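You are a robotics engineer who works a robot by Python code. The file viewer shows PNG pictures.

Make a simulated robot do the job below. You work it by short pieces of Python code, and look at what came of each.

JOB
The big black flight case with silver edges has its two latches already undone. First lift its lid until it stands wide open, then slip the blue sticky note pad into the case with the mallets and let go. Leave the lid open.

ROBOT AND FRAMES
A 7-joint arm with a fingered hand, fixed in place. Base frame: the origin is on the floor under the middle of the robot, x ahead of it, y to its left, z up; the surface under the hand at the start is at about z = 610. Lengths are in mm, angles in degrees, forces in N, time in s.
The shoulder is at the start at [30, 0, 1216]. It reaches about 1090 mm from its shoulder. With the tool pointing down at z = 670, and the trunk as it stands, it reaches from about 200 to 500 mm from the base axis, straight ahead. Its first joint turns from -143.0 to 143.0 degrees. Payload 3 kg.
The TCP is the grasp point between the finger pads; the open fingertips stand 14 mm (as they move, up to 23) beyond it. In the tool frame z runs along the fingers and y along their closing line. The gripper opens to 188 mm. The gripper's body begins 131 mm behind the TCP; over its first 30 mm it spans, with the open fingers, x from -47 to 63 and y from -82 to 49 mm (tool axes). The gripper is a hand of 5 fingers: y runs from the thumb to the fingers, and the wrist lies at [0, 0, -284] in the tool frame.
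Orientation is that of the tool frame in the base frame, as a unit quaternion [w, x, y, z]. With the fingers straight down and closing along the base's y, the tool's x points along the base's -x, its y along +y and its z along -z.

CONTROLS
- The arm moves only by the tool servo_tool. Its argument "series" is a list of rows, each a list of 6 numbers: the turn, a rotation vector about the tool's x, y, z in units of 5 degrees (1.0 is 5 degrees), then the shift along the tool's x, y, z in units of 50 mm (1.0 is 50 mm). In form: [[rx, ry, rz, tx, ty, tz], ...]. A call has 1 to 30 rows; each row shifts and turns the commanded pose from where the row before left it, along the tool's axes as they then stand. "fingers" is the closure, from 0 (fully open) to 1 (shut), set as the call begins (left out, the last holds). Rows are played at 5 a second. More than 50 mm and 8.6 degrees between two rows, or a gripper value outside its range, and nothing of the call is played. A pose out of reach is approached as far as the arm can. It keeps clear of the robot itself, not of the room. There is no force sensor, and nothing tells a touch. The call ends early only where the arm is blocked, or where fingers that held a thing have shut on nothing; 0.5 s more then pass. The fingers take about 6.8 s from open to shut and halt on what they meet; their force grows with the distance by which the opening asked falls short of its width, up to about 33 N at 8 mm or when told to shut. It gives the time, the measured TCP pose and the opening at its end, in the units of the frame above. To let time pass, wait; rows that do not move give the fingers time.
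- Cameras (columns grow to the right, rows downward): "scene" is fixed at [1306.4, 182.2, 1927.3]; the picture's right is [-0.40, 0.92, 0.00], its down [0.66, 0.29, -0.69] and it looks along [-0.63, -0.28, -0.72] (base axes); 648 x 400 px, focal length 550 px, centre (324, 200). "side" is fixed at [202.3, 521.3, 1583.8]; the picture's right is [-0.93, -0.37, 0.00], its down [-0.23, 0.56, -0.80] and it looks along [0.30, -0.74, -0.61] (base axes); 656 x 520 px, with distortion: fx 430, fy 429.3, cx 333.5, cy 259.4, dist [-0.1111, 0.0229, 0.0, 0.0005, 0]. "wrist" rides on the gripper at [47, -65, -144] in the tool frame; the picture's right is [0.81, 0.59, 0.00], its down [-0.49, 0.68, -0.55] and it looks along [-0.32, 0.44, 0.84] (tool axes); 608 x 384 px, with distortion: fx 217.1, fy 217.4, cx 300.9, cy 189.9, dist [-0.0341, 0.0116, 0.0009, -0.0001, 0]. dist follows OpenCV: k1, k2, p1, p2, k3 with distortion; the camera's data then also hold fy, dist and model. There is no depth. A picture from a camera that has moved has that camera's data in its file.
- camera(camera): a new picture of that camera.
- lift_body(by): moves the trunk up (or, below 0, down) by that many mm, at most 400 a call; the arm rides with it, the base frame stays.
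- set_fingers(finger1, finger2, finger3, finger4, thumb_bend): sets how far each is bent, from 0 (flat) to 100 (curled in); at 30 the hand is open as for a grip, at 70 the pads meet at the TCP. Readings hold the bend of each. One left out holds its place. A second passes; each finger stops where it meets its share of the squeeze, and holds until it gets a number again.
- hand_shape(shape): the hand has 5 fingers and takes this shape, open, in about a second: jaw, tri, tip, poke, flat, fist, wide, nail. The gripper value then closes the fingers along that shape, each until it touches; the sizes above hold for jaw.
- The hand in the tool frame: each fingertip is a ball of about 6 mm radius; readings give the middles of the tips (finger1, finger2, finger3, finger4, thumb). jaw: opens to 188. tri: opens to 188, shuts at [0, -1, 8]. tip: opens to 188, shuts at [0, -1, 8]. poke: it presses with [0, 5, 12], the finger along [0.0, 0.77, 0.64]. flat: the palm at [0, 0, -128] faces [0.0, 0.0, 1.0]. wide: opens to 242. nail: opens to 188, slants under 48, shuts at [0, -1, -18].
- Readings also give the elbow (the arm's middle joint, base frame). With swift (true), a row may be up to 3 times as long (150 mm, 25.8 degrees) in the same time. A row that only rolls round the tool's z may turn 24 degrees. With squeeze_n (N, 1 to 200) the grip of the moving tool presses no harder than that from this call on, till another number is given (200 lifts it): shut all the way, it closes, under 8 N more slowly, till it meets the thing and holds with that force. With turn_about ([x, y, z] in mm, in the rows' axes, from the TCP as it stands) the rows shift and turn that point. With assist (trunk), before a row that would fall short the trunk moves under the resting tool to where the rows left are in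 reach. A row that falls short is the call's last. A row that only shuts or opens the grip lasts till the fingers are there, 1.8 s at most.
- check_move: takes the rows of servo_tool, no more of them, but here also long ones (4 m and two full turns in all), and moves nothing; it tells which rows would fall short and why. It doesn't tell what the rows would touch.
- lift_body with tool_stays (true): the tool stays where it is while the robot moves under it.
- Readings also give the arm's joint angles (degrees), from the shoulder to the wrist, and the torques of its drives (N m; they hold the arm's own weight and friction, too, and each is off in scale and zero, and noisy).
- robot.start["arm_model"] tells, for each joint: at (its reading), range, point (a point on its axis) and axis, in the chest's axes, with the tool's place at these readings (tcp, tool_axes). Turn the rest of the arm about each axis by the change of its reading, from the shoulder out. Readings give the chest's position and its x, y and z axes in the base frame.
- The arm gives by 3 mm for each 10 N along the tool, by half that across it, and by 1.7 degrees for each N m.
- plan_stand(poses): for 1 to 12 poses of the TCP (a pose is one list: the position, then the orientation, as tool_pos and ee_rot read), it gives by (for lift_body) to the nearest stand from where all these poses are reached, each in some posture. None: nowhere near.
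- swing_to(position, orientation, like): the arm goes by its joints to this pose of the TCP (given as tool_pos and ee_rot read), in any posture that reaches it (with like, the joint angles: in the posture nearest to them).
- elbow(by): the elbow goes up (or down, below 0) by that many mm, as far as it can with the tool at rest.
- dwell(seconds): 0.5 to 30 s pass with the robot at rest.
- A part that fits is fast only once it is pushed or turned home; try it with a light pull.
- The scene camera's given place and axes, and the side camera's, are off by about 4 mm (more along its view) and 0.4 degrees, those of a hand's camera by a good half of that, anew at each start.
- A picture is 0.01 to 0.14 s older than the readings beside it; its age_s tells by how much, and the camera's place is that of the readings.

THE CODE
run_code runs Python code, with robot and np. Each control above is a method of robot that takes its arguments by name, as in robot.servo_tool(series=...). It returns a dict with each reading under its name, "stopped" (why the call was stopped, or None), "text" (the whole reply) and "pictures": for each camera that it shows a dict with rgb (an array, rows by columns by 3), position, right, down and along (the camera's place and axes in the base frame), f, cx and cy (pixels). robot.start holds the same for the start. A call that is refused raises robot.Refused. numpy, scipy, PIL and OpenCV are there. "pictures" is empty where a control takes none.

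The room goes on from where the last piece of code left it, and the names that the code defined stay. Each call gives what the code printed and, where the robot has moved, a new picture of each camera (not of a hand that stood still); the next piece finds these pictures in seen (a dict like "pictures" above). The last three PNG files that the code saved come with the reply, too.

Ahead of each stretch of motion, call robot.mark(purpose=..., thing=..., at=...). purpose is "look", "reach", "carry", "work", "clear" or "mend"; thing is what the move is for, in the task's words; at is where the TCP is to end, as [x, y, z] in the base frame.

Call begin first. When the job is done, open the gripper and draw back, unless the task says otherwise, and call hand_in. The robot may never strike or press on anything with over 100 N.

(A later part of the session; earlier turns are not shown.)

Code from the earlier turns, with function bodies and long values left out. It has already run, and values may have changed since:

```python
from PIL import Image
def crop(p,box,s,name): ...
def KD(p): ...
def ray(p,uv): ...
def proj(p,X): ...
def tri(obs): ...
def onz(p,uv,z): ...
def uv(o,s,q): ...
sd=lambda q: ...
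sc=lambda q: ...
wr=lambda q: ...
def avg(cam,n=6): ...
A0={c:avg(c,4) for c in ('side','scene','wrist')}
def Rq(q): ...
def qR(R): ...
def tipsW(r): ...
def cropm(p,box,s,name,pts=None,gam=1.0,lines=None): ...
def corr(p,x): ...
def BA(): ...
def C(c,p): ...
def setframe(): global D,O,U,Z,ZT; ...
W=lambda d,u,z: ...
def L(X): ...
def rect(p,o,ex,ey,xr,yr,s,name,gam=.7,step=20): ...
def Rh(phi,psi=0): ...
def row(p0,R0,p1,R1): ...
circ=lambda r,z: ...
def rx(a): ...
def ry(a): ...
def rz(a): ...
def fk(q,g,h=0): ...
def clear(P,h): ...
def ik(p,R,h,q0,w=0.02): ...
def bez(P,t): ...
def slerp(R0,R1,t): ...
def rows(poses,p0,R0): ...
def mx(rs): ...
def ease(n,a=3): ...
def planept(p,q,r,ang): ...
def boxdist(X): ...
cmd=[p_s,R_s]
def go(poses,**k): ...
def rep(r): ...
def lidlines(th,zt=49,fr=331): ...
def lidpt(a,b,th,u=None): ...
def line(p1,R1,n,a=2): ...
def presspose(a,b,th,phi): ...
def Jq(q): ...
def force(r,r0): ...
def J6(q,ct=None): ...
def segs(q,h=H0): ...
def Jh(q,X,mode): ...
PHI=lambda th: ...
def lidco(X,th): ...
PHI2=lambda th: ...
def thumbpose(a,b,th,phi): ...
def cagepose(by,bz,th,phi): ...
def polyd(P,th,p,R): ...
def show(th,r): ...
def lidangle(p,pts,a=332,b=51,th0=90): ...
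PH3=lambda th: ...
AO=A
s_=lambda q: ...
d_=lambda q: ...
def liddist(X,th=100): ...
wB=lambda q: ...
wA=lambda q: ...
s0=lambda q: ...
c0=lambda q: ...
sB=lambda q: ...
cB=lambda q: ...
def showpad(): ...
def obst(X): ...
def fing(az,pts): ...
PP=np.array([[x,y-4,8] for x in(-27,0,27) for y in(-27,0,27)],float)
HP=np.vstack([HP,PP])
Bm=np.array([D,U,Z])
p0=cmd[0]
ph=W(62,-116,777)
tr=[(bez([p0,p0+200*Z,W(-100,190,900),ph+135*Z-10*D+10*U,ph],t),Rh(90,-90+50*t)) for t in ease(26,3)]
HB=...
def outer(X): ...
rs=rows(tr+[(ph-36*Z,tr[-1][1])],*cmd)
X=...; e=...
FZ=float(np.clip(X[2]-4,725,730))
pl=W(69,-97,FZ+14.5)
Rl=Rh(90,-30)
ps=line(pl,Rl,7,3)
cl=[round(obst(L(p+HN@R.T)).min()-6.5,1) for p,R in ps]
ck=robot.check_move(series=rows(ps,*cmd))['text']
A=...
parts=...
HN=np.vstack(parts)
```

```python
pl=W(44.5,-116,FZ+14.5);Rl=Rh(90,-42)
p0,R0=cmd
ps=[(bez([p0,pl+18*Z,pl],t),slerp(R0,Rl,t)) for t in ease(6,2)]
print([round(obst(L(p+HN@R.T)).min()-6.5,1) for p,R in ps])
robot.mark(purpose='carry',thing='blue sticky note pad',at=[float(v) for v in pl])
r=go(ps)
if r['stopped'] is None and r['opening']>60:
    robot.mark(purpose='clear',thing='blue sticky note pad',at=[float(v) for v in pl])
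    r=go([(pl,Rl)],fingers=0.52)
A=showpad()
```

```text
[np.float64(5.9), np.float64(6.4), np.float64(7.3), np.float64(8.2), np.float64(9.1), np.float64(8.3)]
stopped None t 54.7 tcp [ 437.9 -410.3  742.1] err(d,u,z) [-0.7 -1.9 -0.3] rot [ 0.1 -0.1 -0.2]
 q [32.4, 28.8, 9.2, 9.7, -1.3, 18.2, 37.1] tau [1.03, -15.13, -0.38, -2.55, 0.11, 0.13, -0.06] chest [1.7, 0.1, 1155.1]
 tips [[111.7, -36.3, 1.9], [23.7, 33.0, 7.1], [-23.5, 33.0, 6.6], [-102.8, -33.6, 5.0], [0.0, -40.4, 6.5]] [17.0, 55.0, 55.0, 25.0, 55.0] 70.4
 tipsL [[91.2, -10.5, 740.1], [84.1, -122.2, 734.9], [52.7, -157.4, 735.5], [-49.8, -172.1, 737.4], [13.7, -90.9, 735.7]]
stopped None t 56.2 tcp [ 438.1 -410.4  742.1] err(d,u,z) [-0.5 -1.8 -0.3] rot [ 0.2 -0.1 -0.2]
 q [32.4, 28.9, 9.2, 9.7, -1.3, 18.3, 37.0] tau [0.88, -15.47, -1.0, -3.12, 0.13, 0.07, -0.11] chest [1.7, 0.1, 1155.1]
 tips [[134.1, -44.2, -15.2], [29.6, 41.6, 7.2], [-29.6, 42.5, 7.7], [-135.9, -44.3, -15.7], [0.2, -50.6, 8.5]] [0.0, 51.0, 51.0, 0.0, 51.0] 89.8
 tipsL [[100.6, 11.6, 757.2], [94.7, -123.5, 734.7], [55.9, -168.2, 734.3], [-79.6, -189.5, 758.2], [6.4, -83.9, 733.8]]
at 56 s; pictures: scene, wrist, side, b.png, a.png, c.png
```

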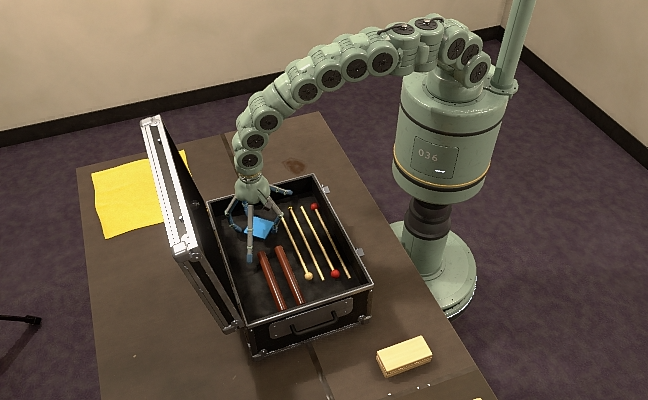

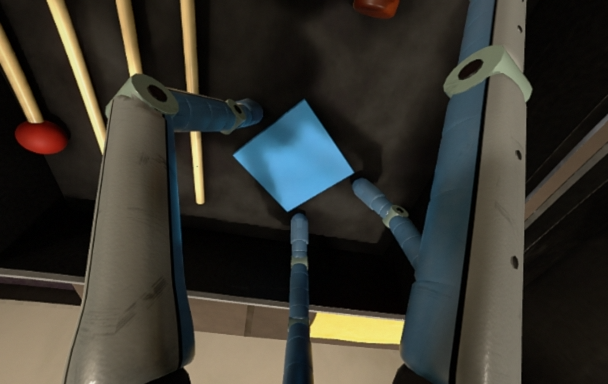

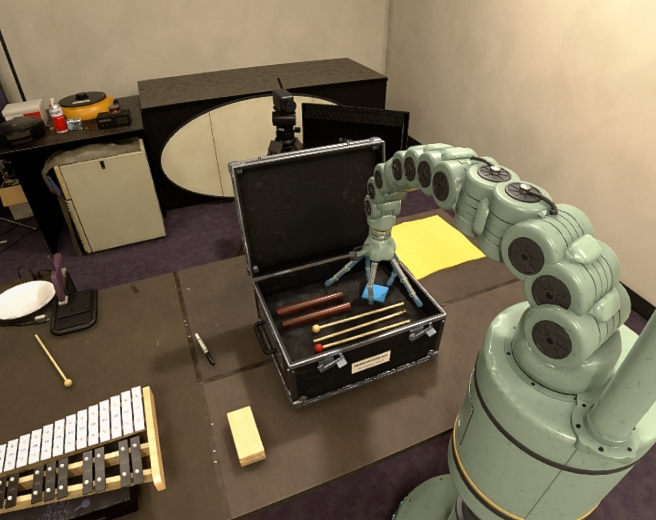

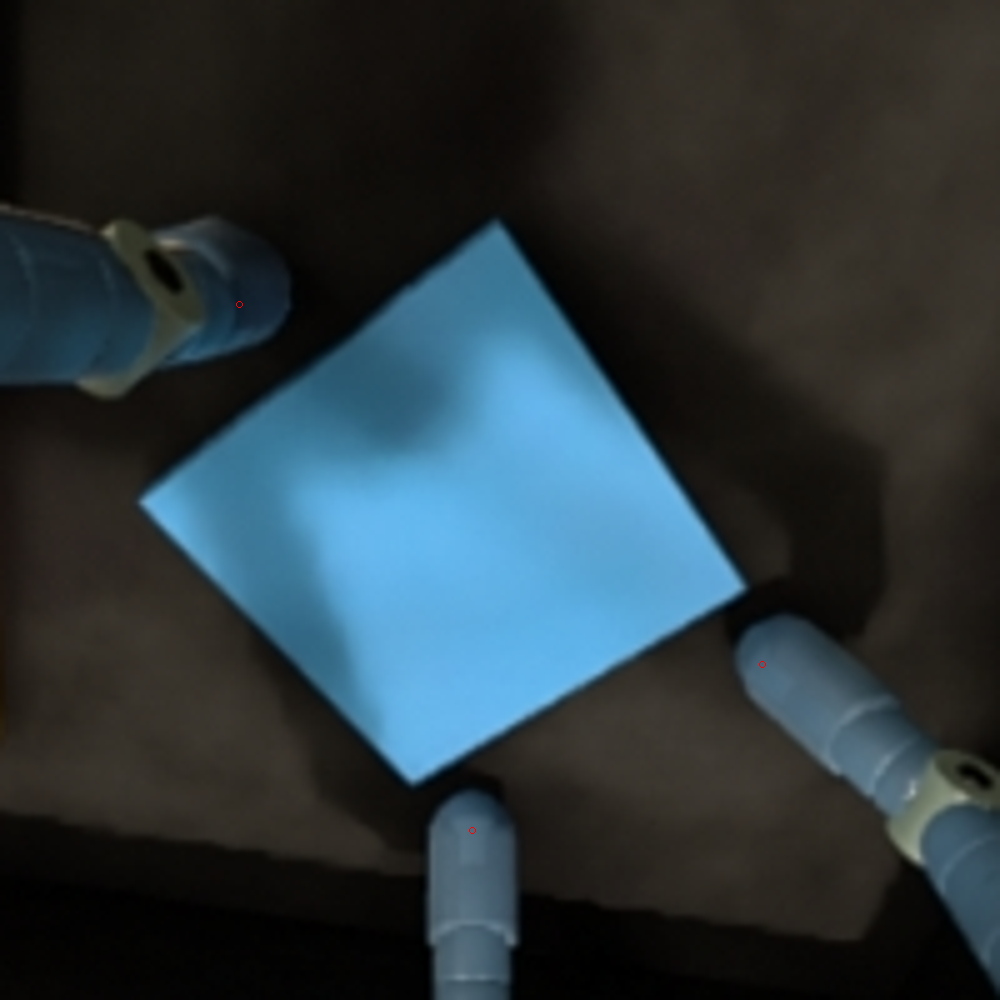

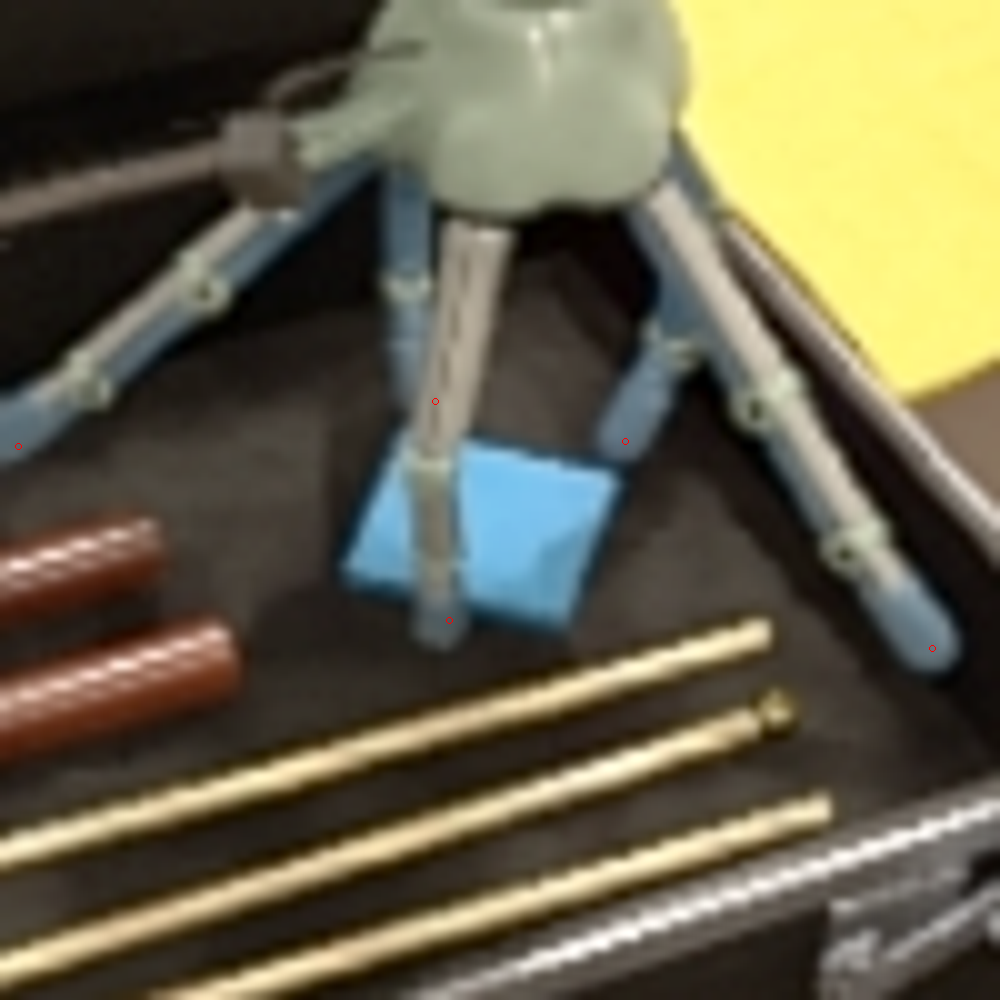

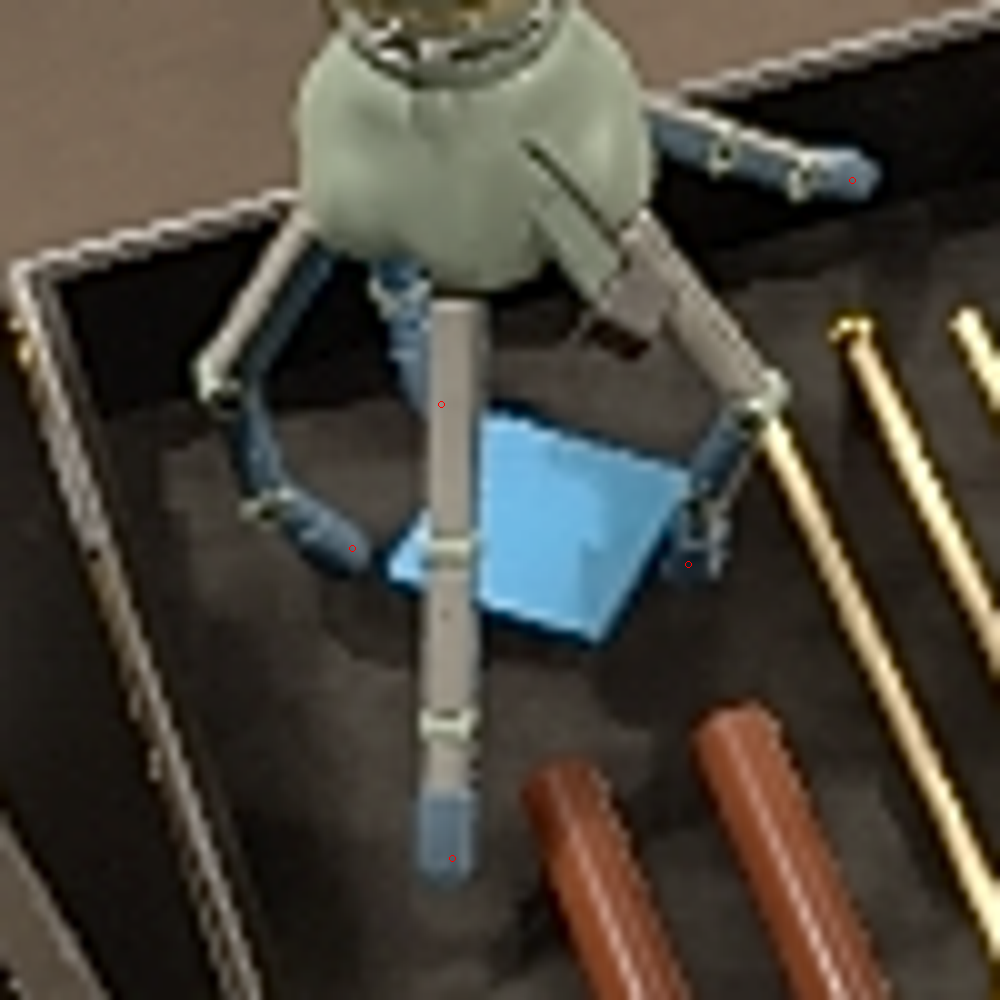

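```python
pe=W(-90,-110,1020)
up=[(pl+h*Z+0.05*h*U,Rl) for h in (8,26,52,82)]
p1=up[-1][0]
bk=[(bez([p1,p1+110*Z-20*D,pe],t),Rl) for t in ease(14,3)]
ck=robot.check_move(series=rows(up+bk,*cmd))['text'];print(ck)
robot.mark(purpose='clear',thing='flight case',at=[float(v) for v in pe])
if ck.startswith('every'):
    r=go(up);r=go(bk,fingers=0.0)
AF={c:avg(c,3) for c in ('side','scene')}
Image.fromarray(np.vstack([A0['scene']['rgb'],AF['scene']['rgb']])).resize((1296,1600),Image.BICUBIC).save('a.png')
Image.fromarray(np.hstack([AO['scene']['rgb'][100:390,130:450],AF['scene']['rgb'][100:390,130:450]])).resize((1920,870),Image.BICUBIC).save('b.png')
```

```text
every row is in reach
fingertips at the last pose, as now bent (base frame): [[481.0, -260.0, 1035.0], [380.0, -351.0, 1013.0], [320.0, -353.0, 1013.0], [211.0, -273.0, 1036.0], [346.0, -259.0, 1012.0]]
stopped None t 57.6 tcp [ 441.5 -407.7  825.1] err(d,u,z) [-0.  -1.6  0.7] rot [ 0.1  0.  -0.2]
 q [31.7, 24.8, 9.8, 11.3, -5.9, 19.9, 39.4] tau [0.88, -17.19, -1.59, -2.6, 0.22, -0.22, -0.11] chest [1.8, -0.0, 1155.1]
 tips [[138.2, -45.2, -17.7], [29.6, 41.6, 7.2], [-29.6, 42.5, 7.7], [-131.3, -43.4, -11.5], [0.2, -50.6, 8.5]] [0.0, 51.0, 51.0, 3.0, 51.0] 89.8
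 tipsL [[103.0, 19.6, 842.9], [95.2, -119.2, 817.8], [56.4, -163.9, 817.3], [-75.4, -182.4, 836.7], [6.9, -79.6, 816.7]]
stopped None t 60.8 tcp [ 348.5 -309.5 1020.3] err(d,u,z) [-0.7 -0.2  0.3] rot [ 0.1  0.  -0.2]
 q [39.6, 9.8, 5.1, 23.0, -10.4, 19.6, 47.8] tau [0.32, -12.17, -1.31, -2.42, 0.18, -0.22, -0.1] chest [-0.7, 0.2, 1152.8]
 tips [[138.2, -45.2, -17.7], [58.9, 81.0, 7.5], [-59.1, 80.3, 7.6], [-131.3, -43.4, -11.5], [-0.4, -100.0, 7.6]] [0.0, 30.0, 30.0, 3.0, 30.0] 188.1
 tipsL [[-32.2, 22.8, 1038.1], [8.9, -120.4, 1012.6], [-70.4, -207.8, 1012.5], [-210.6, -179.1, 1031.9], [-165.5, -43.8, 1012.9]]
at 61 s; pictures: scene, wrist, side, a.png, b.png
```

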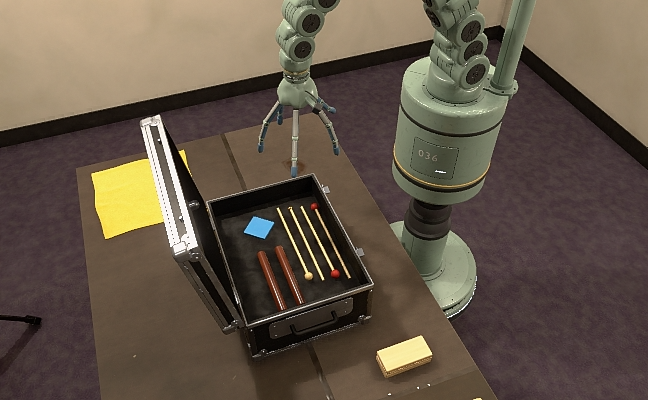

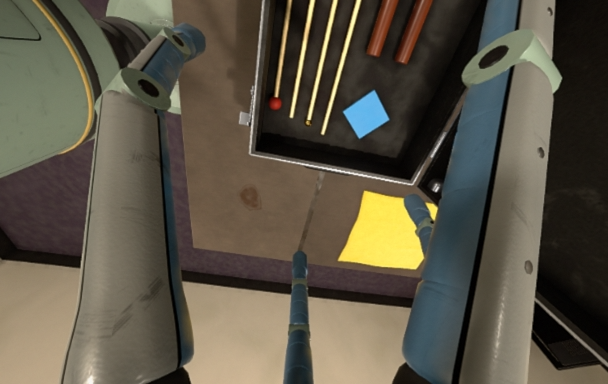

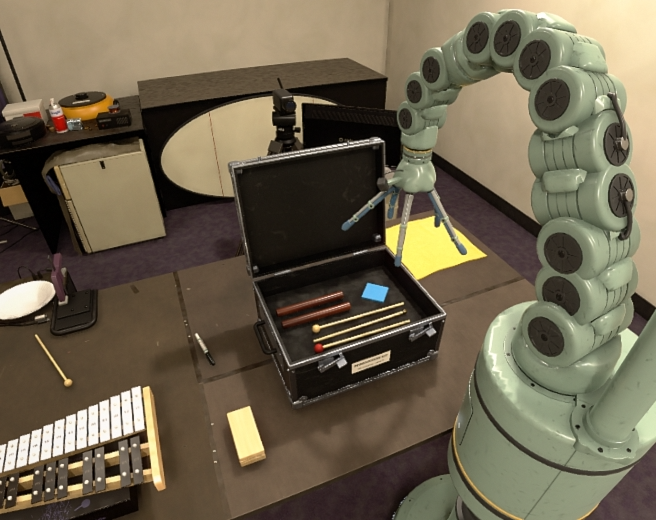

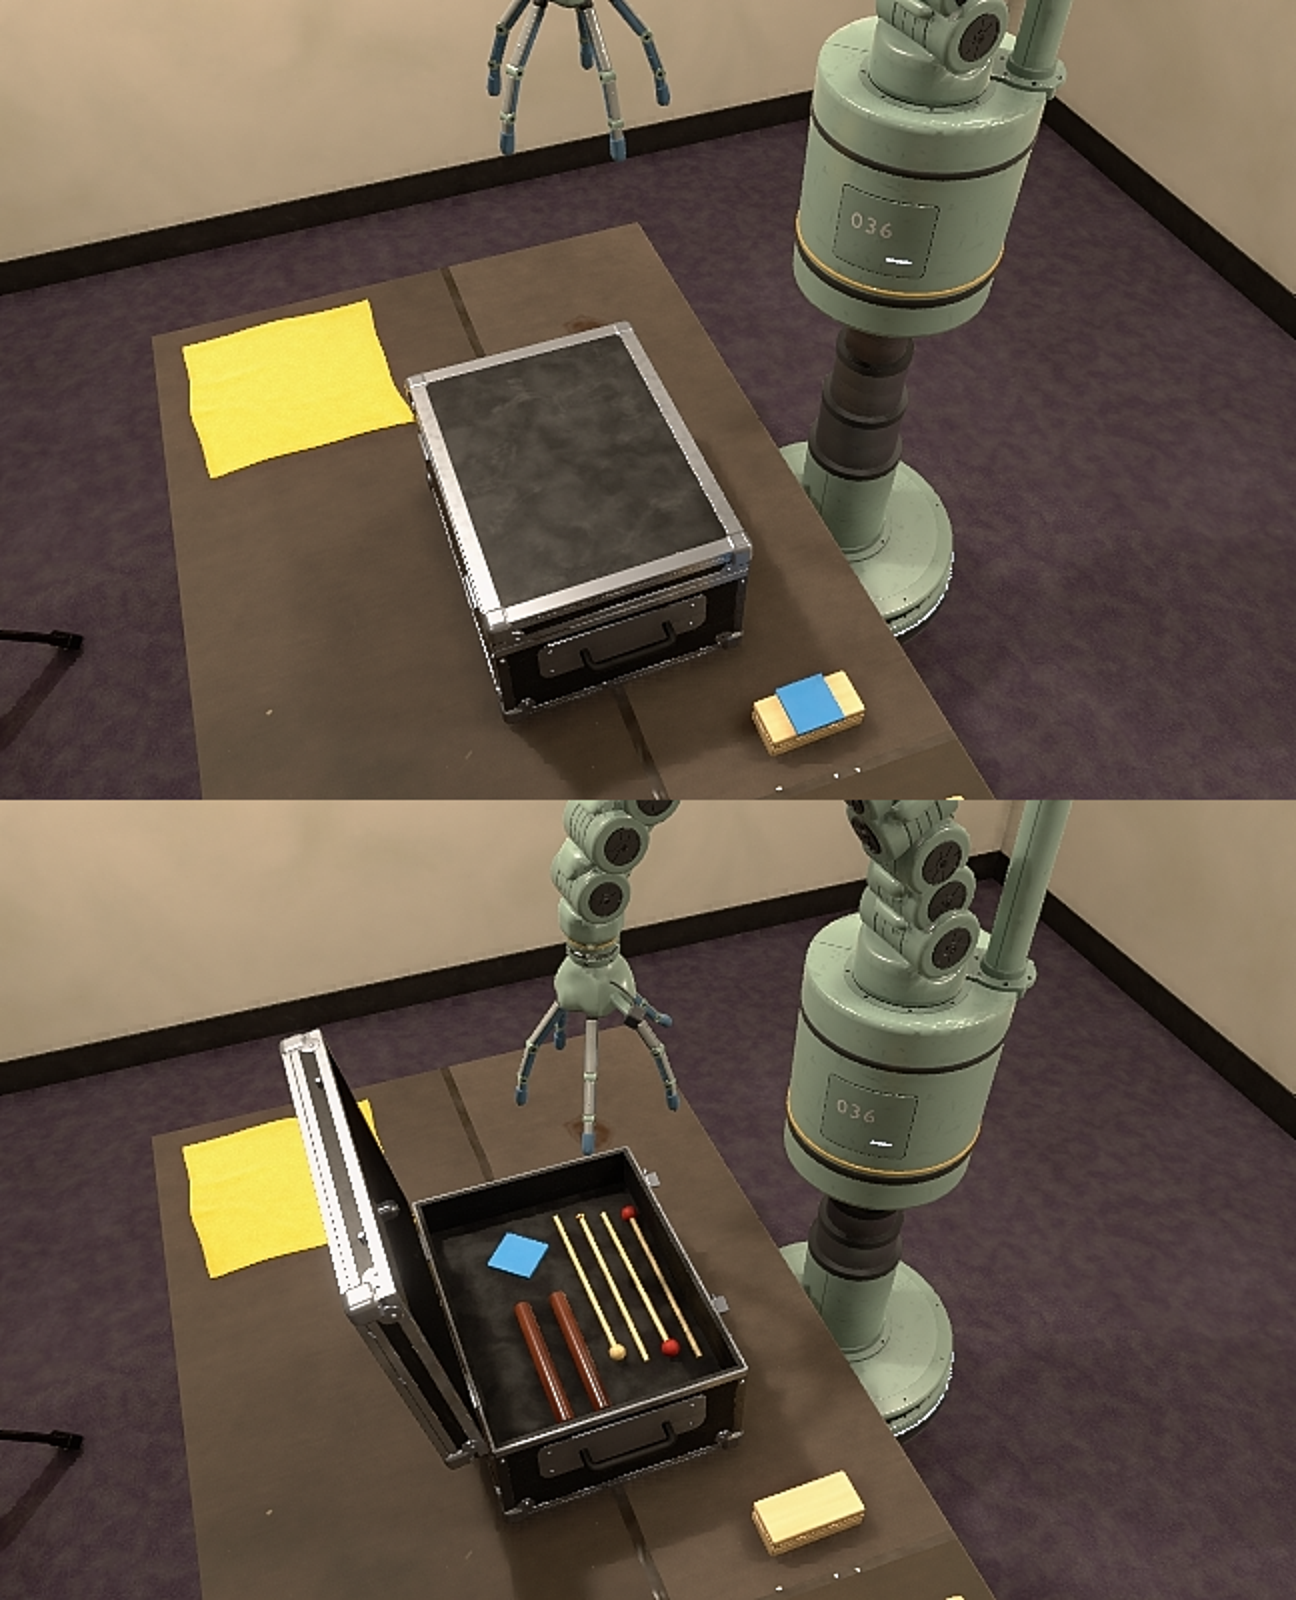

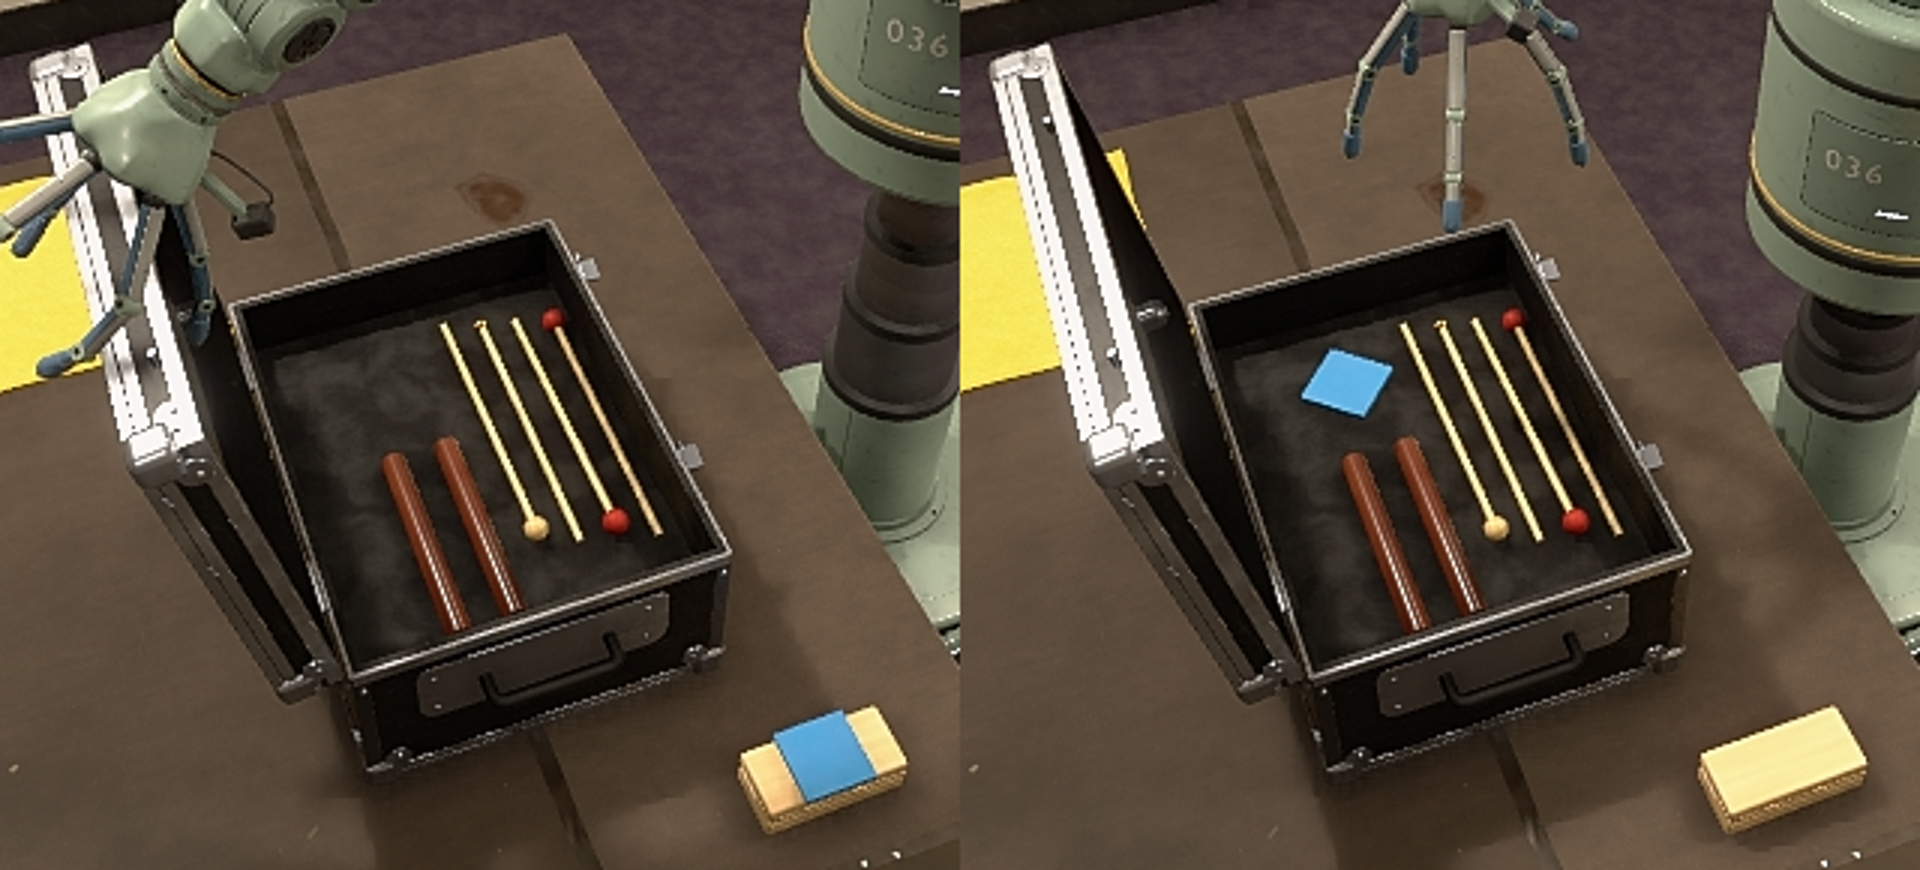

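Request:
hand_in()

```text
Handed in.
```

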